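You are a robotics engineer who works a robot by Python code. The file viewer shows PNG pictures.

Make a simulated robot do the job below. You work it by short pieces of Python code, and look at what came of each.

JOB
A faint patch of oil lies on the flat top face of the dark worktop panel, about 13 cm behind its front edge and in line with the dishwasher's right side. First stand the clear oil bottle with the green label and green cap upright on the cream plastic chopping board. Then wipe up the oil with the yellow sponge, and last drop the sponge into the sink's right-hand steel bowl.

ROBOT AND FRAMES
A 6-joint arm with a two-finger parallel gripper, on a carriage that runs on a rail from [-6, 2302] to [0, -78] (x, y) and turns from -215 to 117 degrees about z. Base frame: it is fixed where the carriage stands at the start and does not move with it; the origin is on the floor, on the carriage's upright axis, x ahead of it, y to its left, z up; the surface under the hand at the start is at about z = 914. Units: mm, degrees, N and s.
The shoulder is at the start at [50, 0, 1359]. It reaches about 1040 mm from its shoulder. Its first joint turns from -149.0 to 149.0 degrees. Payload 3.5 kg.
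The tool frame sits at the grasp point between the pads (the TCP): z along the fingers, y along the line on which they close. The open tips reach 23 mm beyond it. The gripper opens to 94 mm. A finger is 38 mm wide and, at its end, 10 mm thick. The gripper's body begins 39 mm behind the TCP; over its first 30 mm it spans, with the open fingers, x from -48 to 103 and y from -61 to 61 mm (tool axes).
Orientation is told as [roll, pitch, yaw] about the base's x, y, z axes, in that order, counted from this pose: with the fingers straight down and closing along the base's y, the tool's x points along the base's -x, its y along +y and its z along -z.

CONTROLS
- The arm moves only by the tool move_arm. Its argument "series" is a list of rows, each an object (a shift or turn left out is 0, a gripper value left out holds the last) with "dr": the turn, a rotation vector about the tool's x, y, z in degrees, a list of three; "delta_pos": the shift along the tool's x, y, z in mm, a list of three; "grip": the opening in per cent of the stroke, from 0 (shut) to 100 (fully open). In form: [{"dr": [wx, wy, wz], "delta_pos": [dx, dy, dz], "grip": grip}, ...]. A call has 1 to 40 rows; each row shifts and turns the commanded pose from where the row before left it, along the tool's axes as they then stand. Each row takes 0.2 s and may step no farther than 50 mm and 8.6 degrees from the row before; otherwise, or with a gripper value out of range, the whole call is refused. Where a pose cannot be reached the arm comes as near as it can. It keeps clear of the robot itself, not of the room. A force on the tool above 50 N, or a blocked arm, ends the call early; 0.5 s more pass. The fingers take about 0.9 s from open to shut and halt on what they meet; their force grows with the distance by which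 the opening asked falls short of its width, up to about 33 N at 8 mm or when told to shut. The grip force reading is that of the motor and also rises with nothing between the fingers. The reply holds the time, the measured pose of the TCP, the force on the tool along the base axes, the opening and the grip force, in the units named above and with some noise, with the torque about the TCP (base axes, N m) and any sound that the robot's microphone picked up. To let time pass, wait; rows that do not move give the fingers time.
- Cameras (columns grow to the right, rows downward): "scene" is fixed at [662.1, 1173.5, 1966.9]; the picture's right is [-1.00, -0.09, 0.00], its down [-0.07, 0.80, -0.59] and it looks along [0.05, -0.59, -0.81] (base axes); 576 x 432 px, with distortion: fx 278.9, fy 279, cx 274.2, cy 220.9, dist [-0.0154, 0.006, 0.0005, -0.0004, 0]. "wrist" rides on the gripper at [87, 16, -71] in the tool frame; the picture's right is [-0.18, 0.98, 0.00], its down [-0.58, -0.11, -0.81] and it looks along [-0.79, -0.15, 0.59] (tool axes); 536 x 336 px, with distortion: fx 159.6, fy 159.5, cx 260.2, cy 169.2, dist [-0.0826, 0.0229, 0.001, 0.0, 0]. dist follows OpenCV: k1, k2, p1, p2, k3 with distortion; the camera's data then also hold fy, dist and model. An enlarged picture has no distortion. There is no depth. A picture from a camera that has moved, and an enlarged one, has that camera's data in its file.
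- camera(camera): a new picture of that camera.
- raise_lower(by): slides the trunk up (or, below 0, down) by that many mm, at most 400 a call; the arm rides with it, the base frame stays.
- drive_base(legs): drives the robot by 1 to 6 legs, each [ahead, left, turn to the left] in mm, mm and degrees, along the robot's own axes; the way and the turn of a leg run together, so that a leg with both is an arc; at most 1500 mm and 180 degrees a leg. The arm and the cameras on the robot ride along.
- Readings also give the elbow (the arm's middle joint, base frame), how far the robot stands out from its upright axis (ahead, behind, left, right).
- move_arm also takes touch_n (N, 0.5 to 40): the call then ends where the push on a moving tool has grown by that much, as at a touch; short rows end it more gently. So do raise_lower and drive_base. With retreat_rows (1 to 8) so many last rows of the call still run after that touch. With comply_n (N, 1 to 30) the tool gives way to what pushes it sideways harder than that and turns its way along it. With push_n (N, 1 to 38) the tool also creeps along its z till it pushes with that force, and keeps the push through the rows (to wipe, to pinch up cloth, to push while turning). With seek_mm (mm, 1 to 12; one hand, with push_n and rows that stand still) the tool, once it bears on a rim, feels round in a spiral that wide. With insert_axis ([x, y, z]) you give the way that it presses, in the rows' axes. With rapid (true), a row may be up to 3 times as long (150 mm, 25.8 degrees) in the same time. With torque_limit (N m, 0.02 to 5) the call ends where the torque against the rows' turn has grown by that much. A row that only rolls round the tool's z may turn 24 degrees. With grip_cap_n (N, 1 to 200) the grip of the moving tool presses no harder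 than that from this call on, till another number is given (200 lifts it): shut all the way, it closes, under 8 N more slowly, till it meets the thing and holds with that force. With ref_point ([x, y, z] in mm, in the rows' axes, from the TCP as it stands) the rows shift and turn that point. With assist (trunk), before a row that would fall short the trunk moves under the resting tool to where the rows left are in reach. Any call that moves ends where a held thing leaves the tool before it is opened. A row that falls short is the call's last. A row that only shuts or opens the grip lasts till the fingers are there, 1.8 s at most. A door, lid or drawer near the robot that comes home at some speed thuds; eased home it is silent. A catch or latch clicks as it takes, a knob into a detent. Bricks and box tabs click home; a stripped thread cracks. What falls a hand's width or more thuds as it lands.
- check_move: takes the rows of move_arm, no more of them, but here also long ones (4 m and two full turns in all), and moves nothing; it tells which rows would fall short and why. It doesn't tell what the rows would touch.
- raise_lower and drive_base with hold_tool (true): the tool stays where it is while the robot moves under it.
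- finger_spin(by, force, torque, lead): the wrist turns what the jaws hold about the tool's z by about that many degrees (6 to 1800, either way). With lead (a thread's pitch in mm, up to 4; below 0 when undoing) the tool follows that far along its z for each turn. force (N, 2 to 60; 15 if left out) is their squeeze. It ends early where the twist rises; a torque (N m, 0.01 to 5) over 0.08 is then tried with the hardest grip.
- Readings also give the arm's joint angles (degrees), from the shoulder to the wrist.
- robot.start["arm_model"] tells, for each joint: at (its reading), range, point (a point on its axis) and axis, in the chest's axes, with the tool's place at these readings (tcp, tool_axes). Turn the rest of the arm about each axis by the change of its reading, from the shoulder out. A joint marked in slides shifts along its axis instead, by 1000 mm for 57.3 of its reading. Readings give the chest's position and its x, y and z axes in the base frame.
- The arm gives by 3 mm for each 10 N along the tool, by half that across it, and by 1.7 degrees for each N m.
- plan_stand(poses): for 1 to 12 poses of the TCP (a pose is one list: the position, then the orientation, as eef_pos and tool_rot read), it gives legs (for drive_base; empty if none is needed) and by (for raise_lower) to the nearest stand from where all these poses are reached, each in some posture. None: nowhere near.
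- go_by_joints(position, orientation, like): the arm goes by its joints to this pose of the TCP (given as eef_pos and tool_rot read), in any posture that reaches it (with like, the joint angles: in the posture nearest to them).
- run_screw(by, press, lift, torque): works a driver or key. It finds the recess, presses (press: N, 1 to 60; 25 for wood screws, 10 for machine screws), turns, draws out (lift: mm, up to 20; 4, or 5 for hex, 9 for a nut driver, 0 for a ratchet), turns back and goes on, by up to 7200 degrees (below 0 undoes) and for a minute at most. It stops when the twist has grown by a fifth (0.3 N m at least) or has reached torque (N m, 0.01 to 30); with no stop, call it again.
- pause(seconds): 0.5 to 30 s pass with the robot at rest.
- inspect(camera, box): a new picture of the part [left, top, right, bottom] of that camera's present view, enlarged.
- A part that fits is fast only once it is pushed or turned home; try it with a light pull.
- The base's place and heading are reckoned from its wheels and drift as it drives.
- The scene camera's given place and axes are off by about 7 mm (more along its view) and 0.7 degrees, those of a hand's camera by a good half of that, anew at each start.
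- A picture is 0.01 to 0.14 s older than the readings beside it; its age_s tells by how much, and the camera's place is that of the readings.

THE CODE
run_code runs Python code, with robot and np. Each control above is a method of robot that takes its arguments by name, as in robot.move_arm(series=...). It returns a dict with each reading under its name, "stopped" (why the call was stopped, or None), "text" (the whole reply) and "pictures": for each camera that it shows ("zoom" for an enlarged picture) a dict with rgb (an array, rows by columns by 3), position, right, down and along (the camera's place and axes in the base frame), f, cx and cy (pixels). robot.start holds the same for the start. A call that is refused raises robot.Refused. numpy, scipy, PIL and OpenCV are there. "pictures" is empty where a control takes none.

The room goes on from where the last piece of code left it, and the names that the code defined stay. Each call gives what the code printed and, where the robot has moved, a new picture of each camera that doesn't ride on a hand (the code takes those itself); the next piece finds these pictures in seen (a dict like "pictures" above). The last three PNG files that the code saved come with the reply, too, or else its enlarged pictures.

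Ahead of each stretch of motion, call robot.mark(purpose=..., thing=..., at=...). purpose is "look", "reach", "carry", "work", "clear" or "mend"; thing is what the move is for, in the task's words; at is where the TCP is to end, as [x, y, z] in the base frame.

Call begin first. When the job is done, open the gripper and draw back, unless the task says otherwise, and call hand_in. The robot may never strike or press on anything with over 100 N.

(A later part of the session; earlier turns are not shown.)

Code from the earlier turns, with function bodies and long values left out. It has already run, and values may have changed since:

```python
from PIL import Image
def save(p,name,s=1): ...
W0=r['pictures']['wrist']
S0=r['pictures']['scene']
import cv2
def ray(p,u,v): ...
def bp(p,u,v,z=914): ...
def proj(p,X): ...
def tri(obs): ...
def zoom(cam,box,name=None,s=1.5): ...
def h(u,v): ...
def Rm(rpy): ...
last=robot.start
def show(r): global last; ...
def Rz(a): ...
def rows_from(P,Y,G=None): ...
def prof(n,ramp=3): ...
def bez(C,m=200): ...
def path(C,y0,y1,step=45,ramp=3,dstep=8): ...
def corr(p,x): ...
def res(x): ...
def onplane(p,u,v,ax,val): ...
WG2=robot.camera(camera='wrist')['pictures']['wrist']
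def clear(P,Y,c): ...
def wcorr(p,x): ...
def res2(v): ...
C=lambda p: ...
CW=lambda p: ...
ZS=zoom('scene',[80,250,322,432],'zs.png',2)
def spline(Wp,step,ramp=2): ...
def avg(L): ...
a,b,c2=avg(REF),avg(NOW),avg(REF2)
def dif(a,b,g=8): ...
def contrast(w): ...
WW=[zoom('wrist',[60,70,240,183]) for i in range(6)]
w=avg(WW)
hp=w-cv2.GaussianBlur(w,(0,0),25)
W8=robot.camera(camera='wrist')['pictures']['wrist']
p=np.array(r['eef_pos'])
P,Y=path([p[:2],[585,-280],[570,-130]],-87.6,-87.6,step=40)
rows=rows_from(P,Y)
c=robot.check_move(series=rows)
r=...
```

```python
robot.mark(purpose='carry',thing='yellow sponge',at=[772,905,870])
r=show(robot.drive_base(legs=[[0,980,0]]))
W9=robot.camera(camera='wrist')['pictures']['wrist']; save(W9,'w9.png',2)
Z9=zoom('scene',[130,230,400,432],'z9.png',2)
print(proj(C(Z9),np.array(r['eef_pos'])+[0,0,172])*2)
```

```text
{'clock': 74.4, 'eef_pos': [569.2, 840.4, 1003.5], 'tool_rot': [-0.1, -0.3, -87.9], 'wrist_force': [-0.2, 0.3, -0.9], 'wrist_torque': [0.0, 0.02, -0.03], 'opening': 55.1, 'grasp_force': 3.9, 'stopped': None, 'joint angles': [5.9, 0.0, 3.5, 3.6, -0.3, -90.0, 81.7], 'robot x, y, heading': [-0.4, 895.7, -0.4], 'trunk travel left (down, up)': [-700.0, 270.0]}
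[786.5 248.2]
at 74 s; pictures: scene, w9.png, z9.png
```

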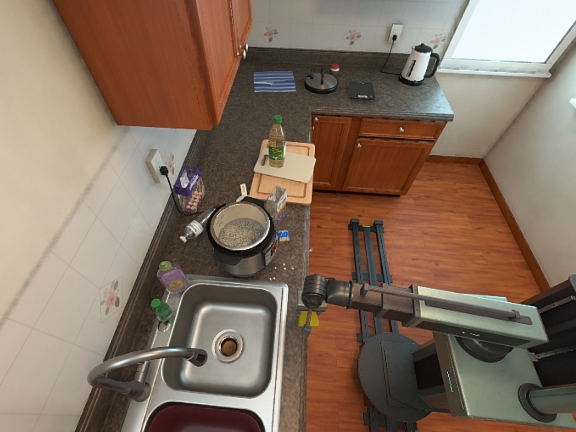

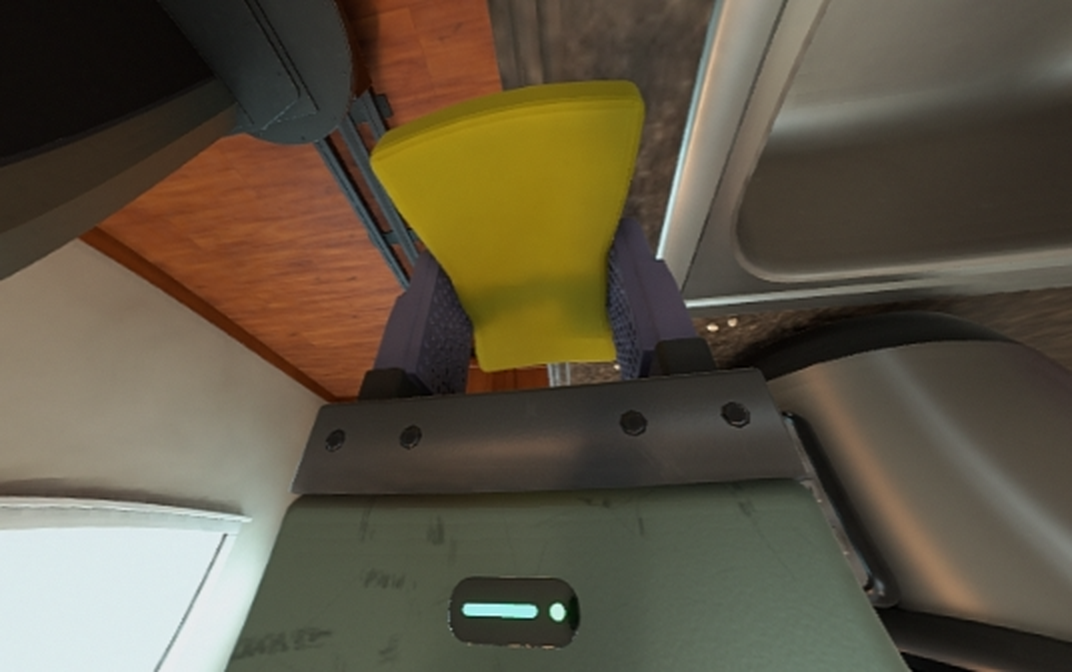

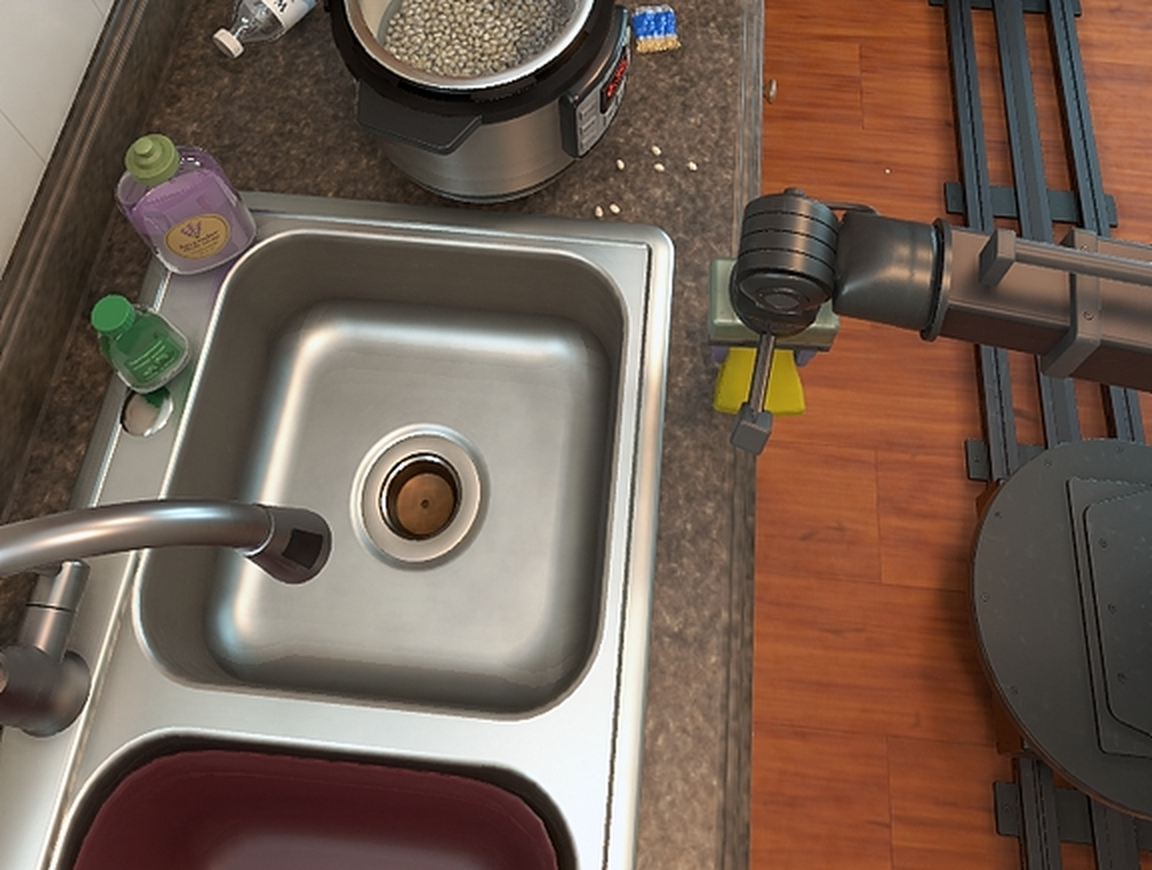

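```python
NOW=[zoom('scene',[256,102,320,150]) for i in range(6)]
b=avg(NOW)
Image.fromarray(np.hstack([np.clip(b*1.5,0,255).astype(np.uint8),dif(a,b)])).resize((1728,652)).save('d.png')
p=np.array(last['eef_pos'])
P,Y=path([p[:2],[640,905],[772,905]],-87.9,-87.9,step=40)
rows=rows_from(P,Y)
c=robot.check_move(series=rows); print(c['text'])
if 'every row' in c['text']:
    r=show(robot.move_arm(series=rows))
    if r['stopped'] is None and np.linalg.norm(np.array(r['eef_pos'][:2])-[772,905])<8:
        r=show(robot.raise_lower(by=-135))
W9=robot.camera(camera='wrist')['pictures']['wrist']; save(W9,'w9.png',2)
Z9=zoom('scene',[130,230,400,432],'z9.png',2)
```

```text
every row is in reach
{'clock': 76.5, 'eef_pos': [771.8, 903.9, 1002.8], 'tool_rot': [-0.1, -0.3, -87.9], 'wrist_force': [1.4, 0.1, -0.7], 'wrist_torque': [0.01, 0.01, -0.02], 'opening': 55.1, 'grasp_force': 4.7, 'stopped': None, 'joint angles': [-0.9, 0.0, 9.2, 9.4, -0.3, -90.1, 88.5], 'robot x, y, heading': [-0.4, 895.3, -0.4], 'trunk travel left (down, up)': [-700.0, 270.0]}
  > joints allow a turn about the tool's z of: [80.0, -260.0]
{'clock': 78.5, 'eef_pos': [771.3, 905.6, 867.3], 'tool_rot': [-0.1, -0.3, -87.9], 'wrist_force': [0.0, 0.3, 0.0], 'wrist_torque': [0.01, -0.03, -0.01], 'opening': 55.1, 'grasp_force': 4.5, 'stopped': None, 'joint angles': [-0.9, 0.0, 9.2, 9.3, -0.3, -90.0, 88.5], 'robot x, y, heading': [-0.4, 895.3, -0.4], 'trunk travel left (down, up)': [-565.0, 405.0]}
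at 79 s; pictures: scene, d.png, w9.png, z9.png
```

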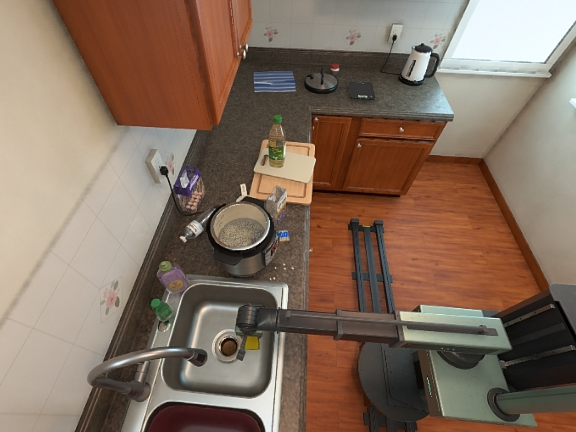

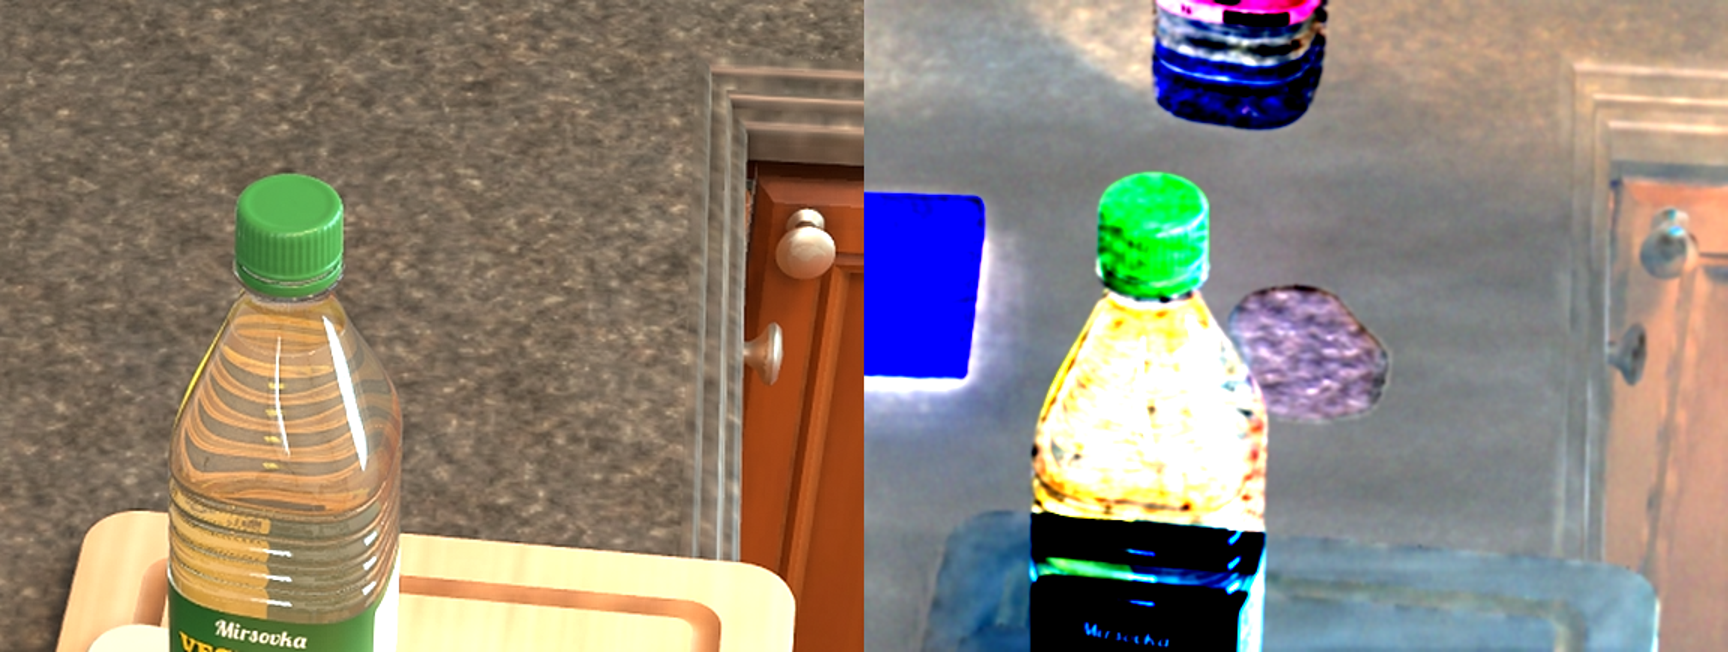

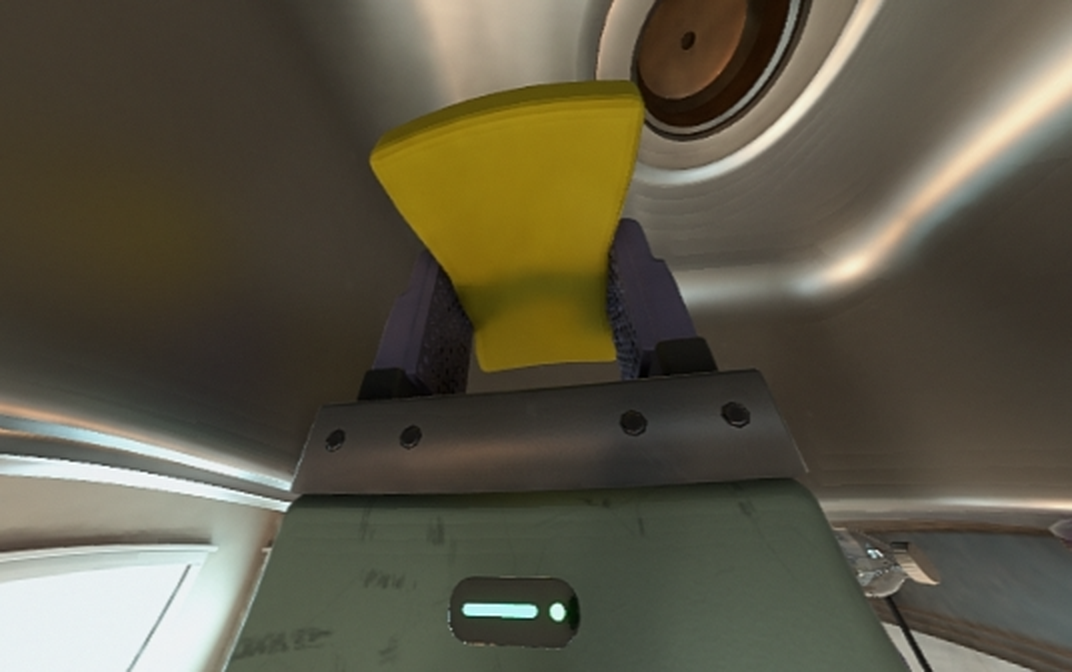

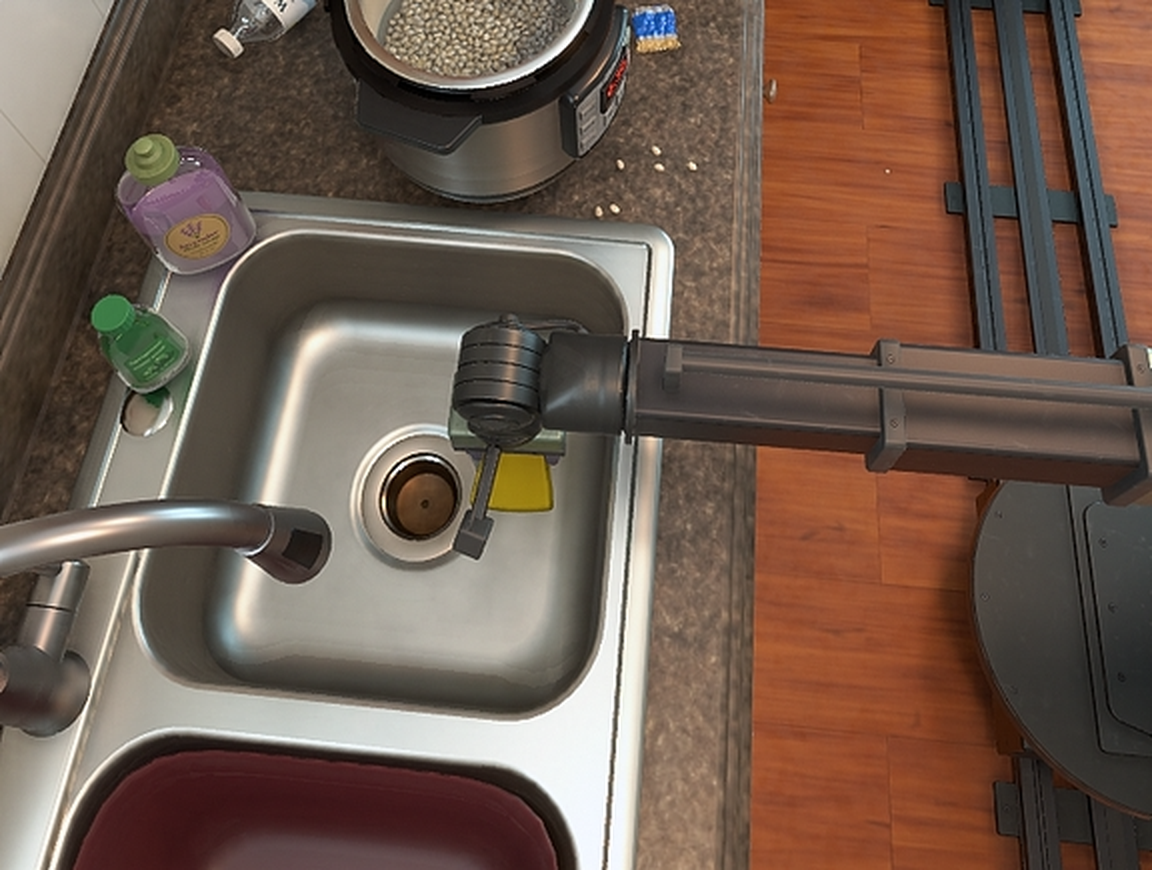

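```python
robot.mark(purpose='clear',thing='yellow sponge',at=[772,905,1030])
r=show(robot.move_arm(series=[{'grip':100}]))
r=show(robot.raise_lower(by=163))
W9=robot.camera(camera='wrist')['pictures']['wrist']; save(W9,'w9.png',2)
Z9=zoom('scene',[130,230,400,432],'z9.png',2)
S1=robot.camera(camera='scene')['pictures']['scene']; save(S1,'s1.png',2.5)
```

```text
{'clock': 79.5, 'eef_pos': [771.3, 905.6, 867.4], 'tool_rot': [0.0, -0.3, -87.9], 'wrist_force': [0.1, 0.4, -0.5], 'wrist_torque': [-0.03, 0.01, 0.0], 'opening': 93.9, 'grasp_force': 0.0, 'stopped': None, 'joint angles': [-0.9, 0.0, 9.2, 9.3, -0.3, -90.0, 88.5], 'robot x, y, heading': [-0.4, 895.3, -0.4], 'trunk travel left (down, up)': [-565.0, 405.0]}
  > mean force: [0.09, -0.07, -0.2]
  > joints allow a turn about the tool's z of: [80.0, -260.0]
{'clock': 81.8, 'eef_pos': [771.1, 904.7, 1031.0], 'tool_rot': [-0.1, -0.3, -87.9], 'wrist_force': [-0.3, -0.4, 0.4], 'wrist_torque': [0.0, -0.02, 0.0], 'opening': 93.9, 'grasp_force': 0.0, 'stopped': None, 'joint angles': [-0.9, 0.0, 9.2, 9.3, -0.3, -90.0, 88.5], 'robot x, y, heading': [-0.4, 895.3, -0.4], 'trunk travel left (down, up)': [-728.0, 242.0]}
at 82 s; pictures: scene, w9.png, z9.png, s1.png
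```

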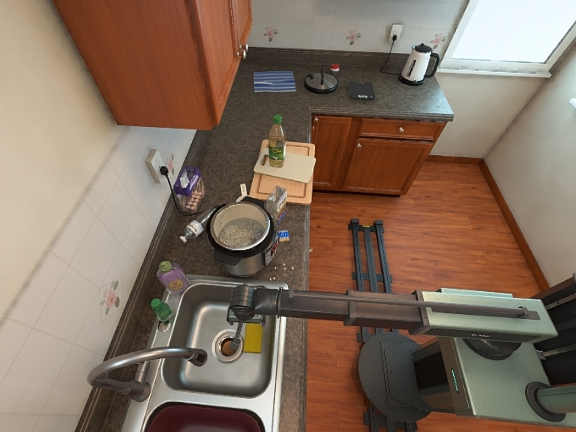

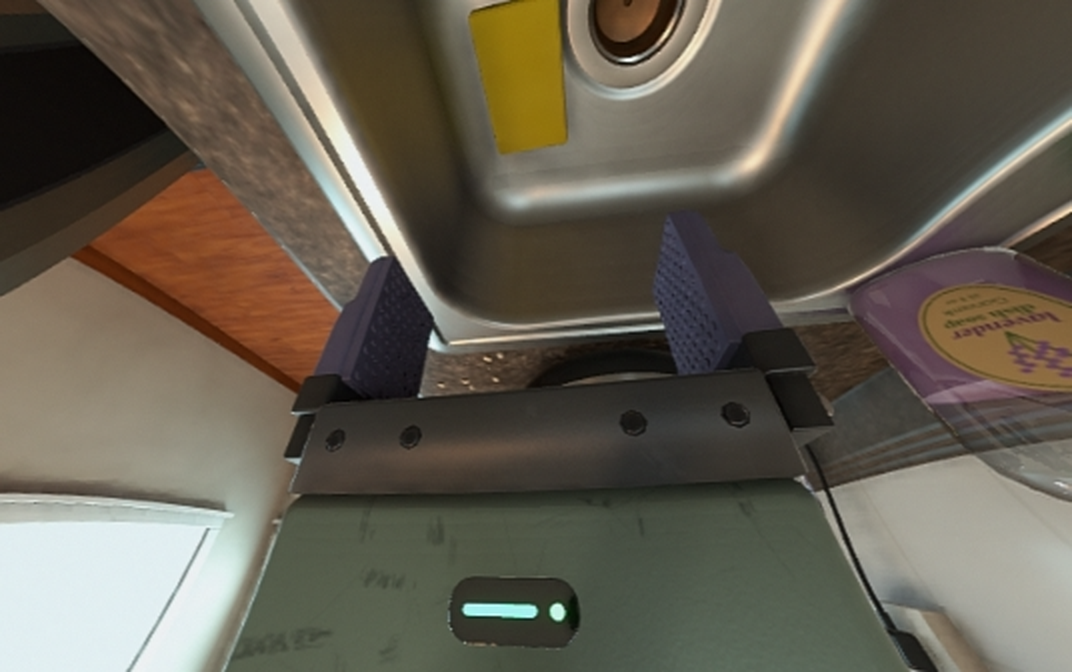

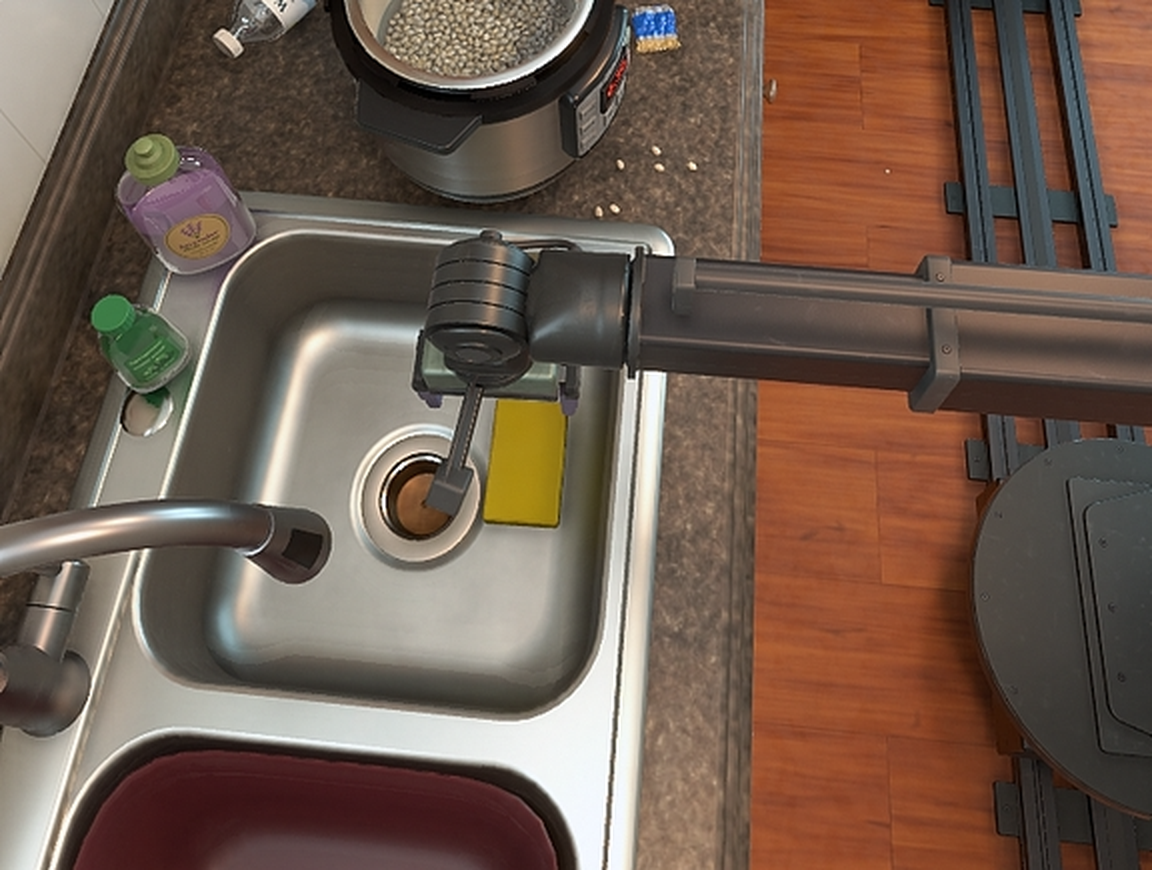

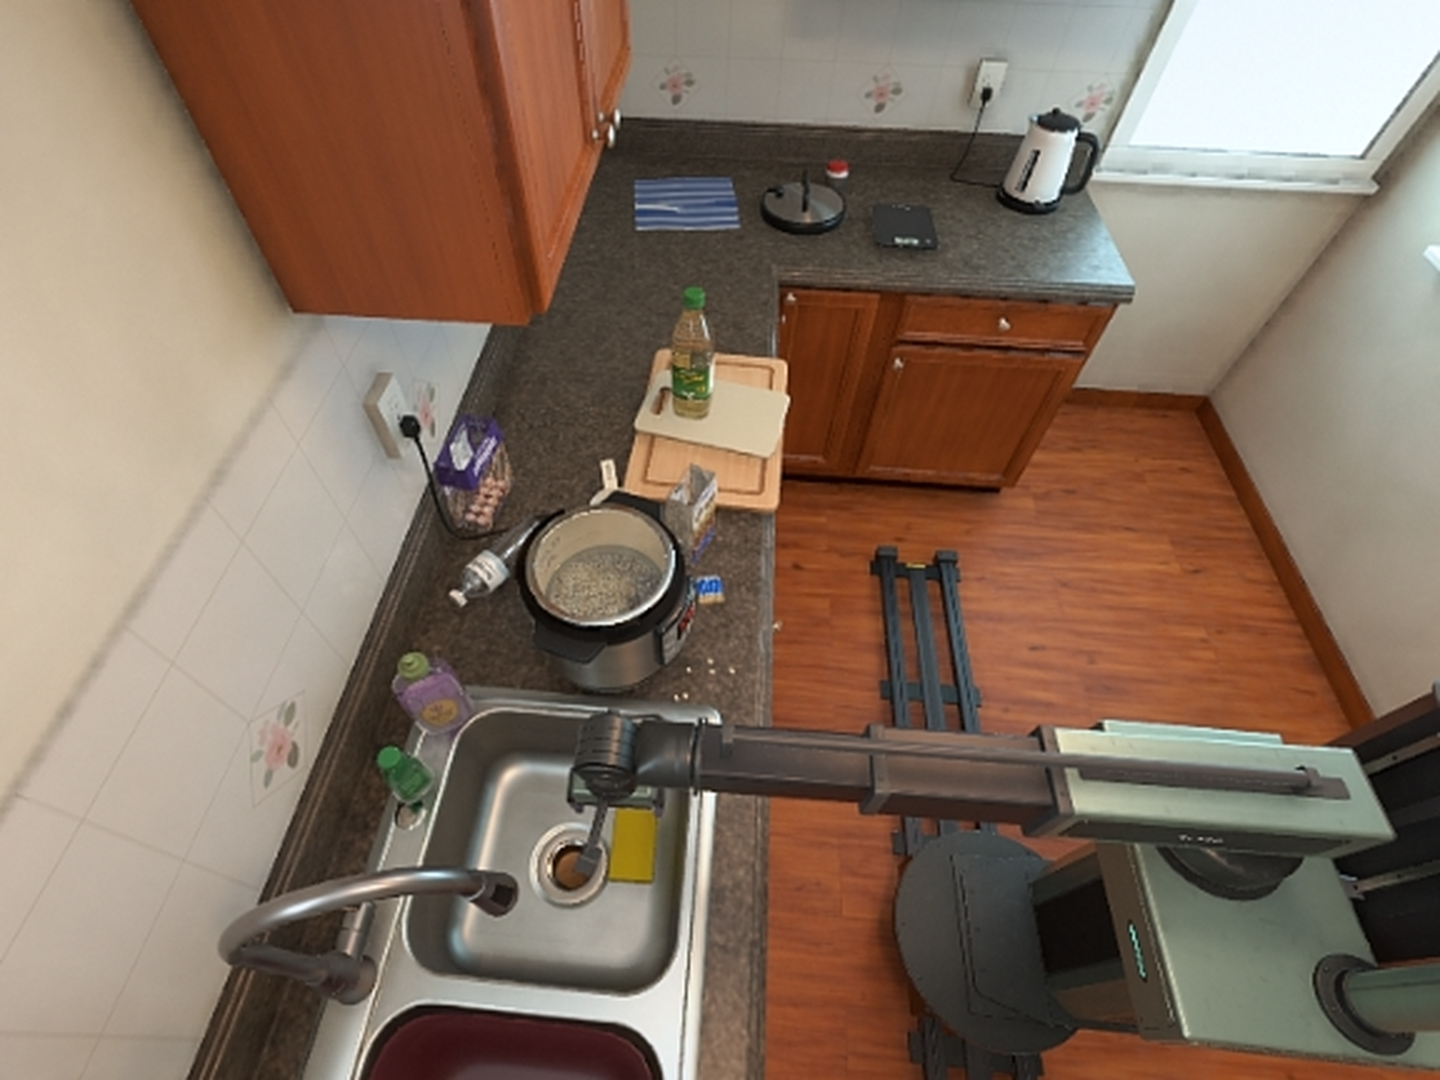

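Request:
hand_in()

```text
Handed in.
```

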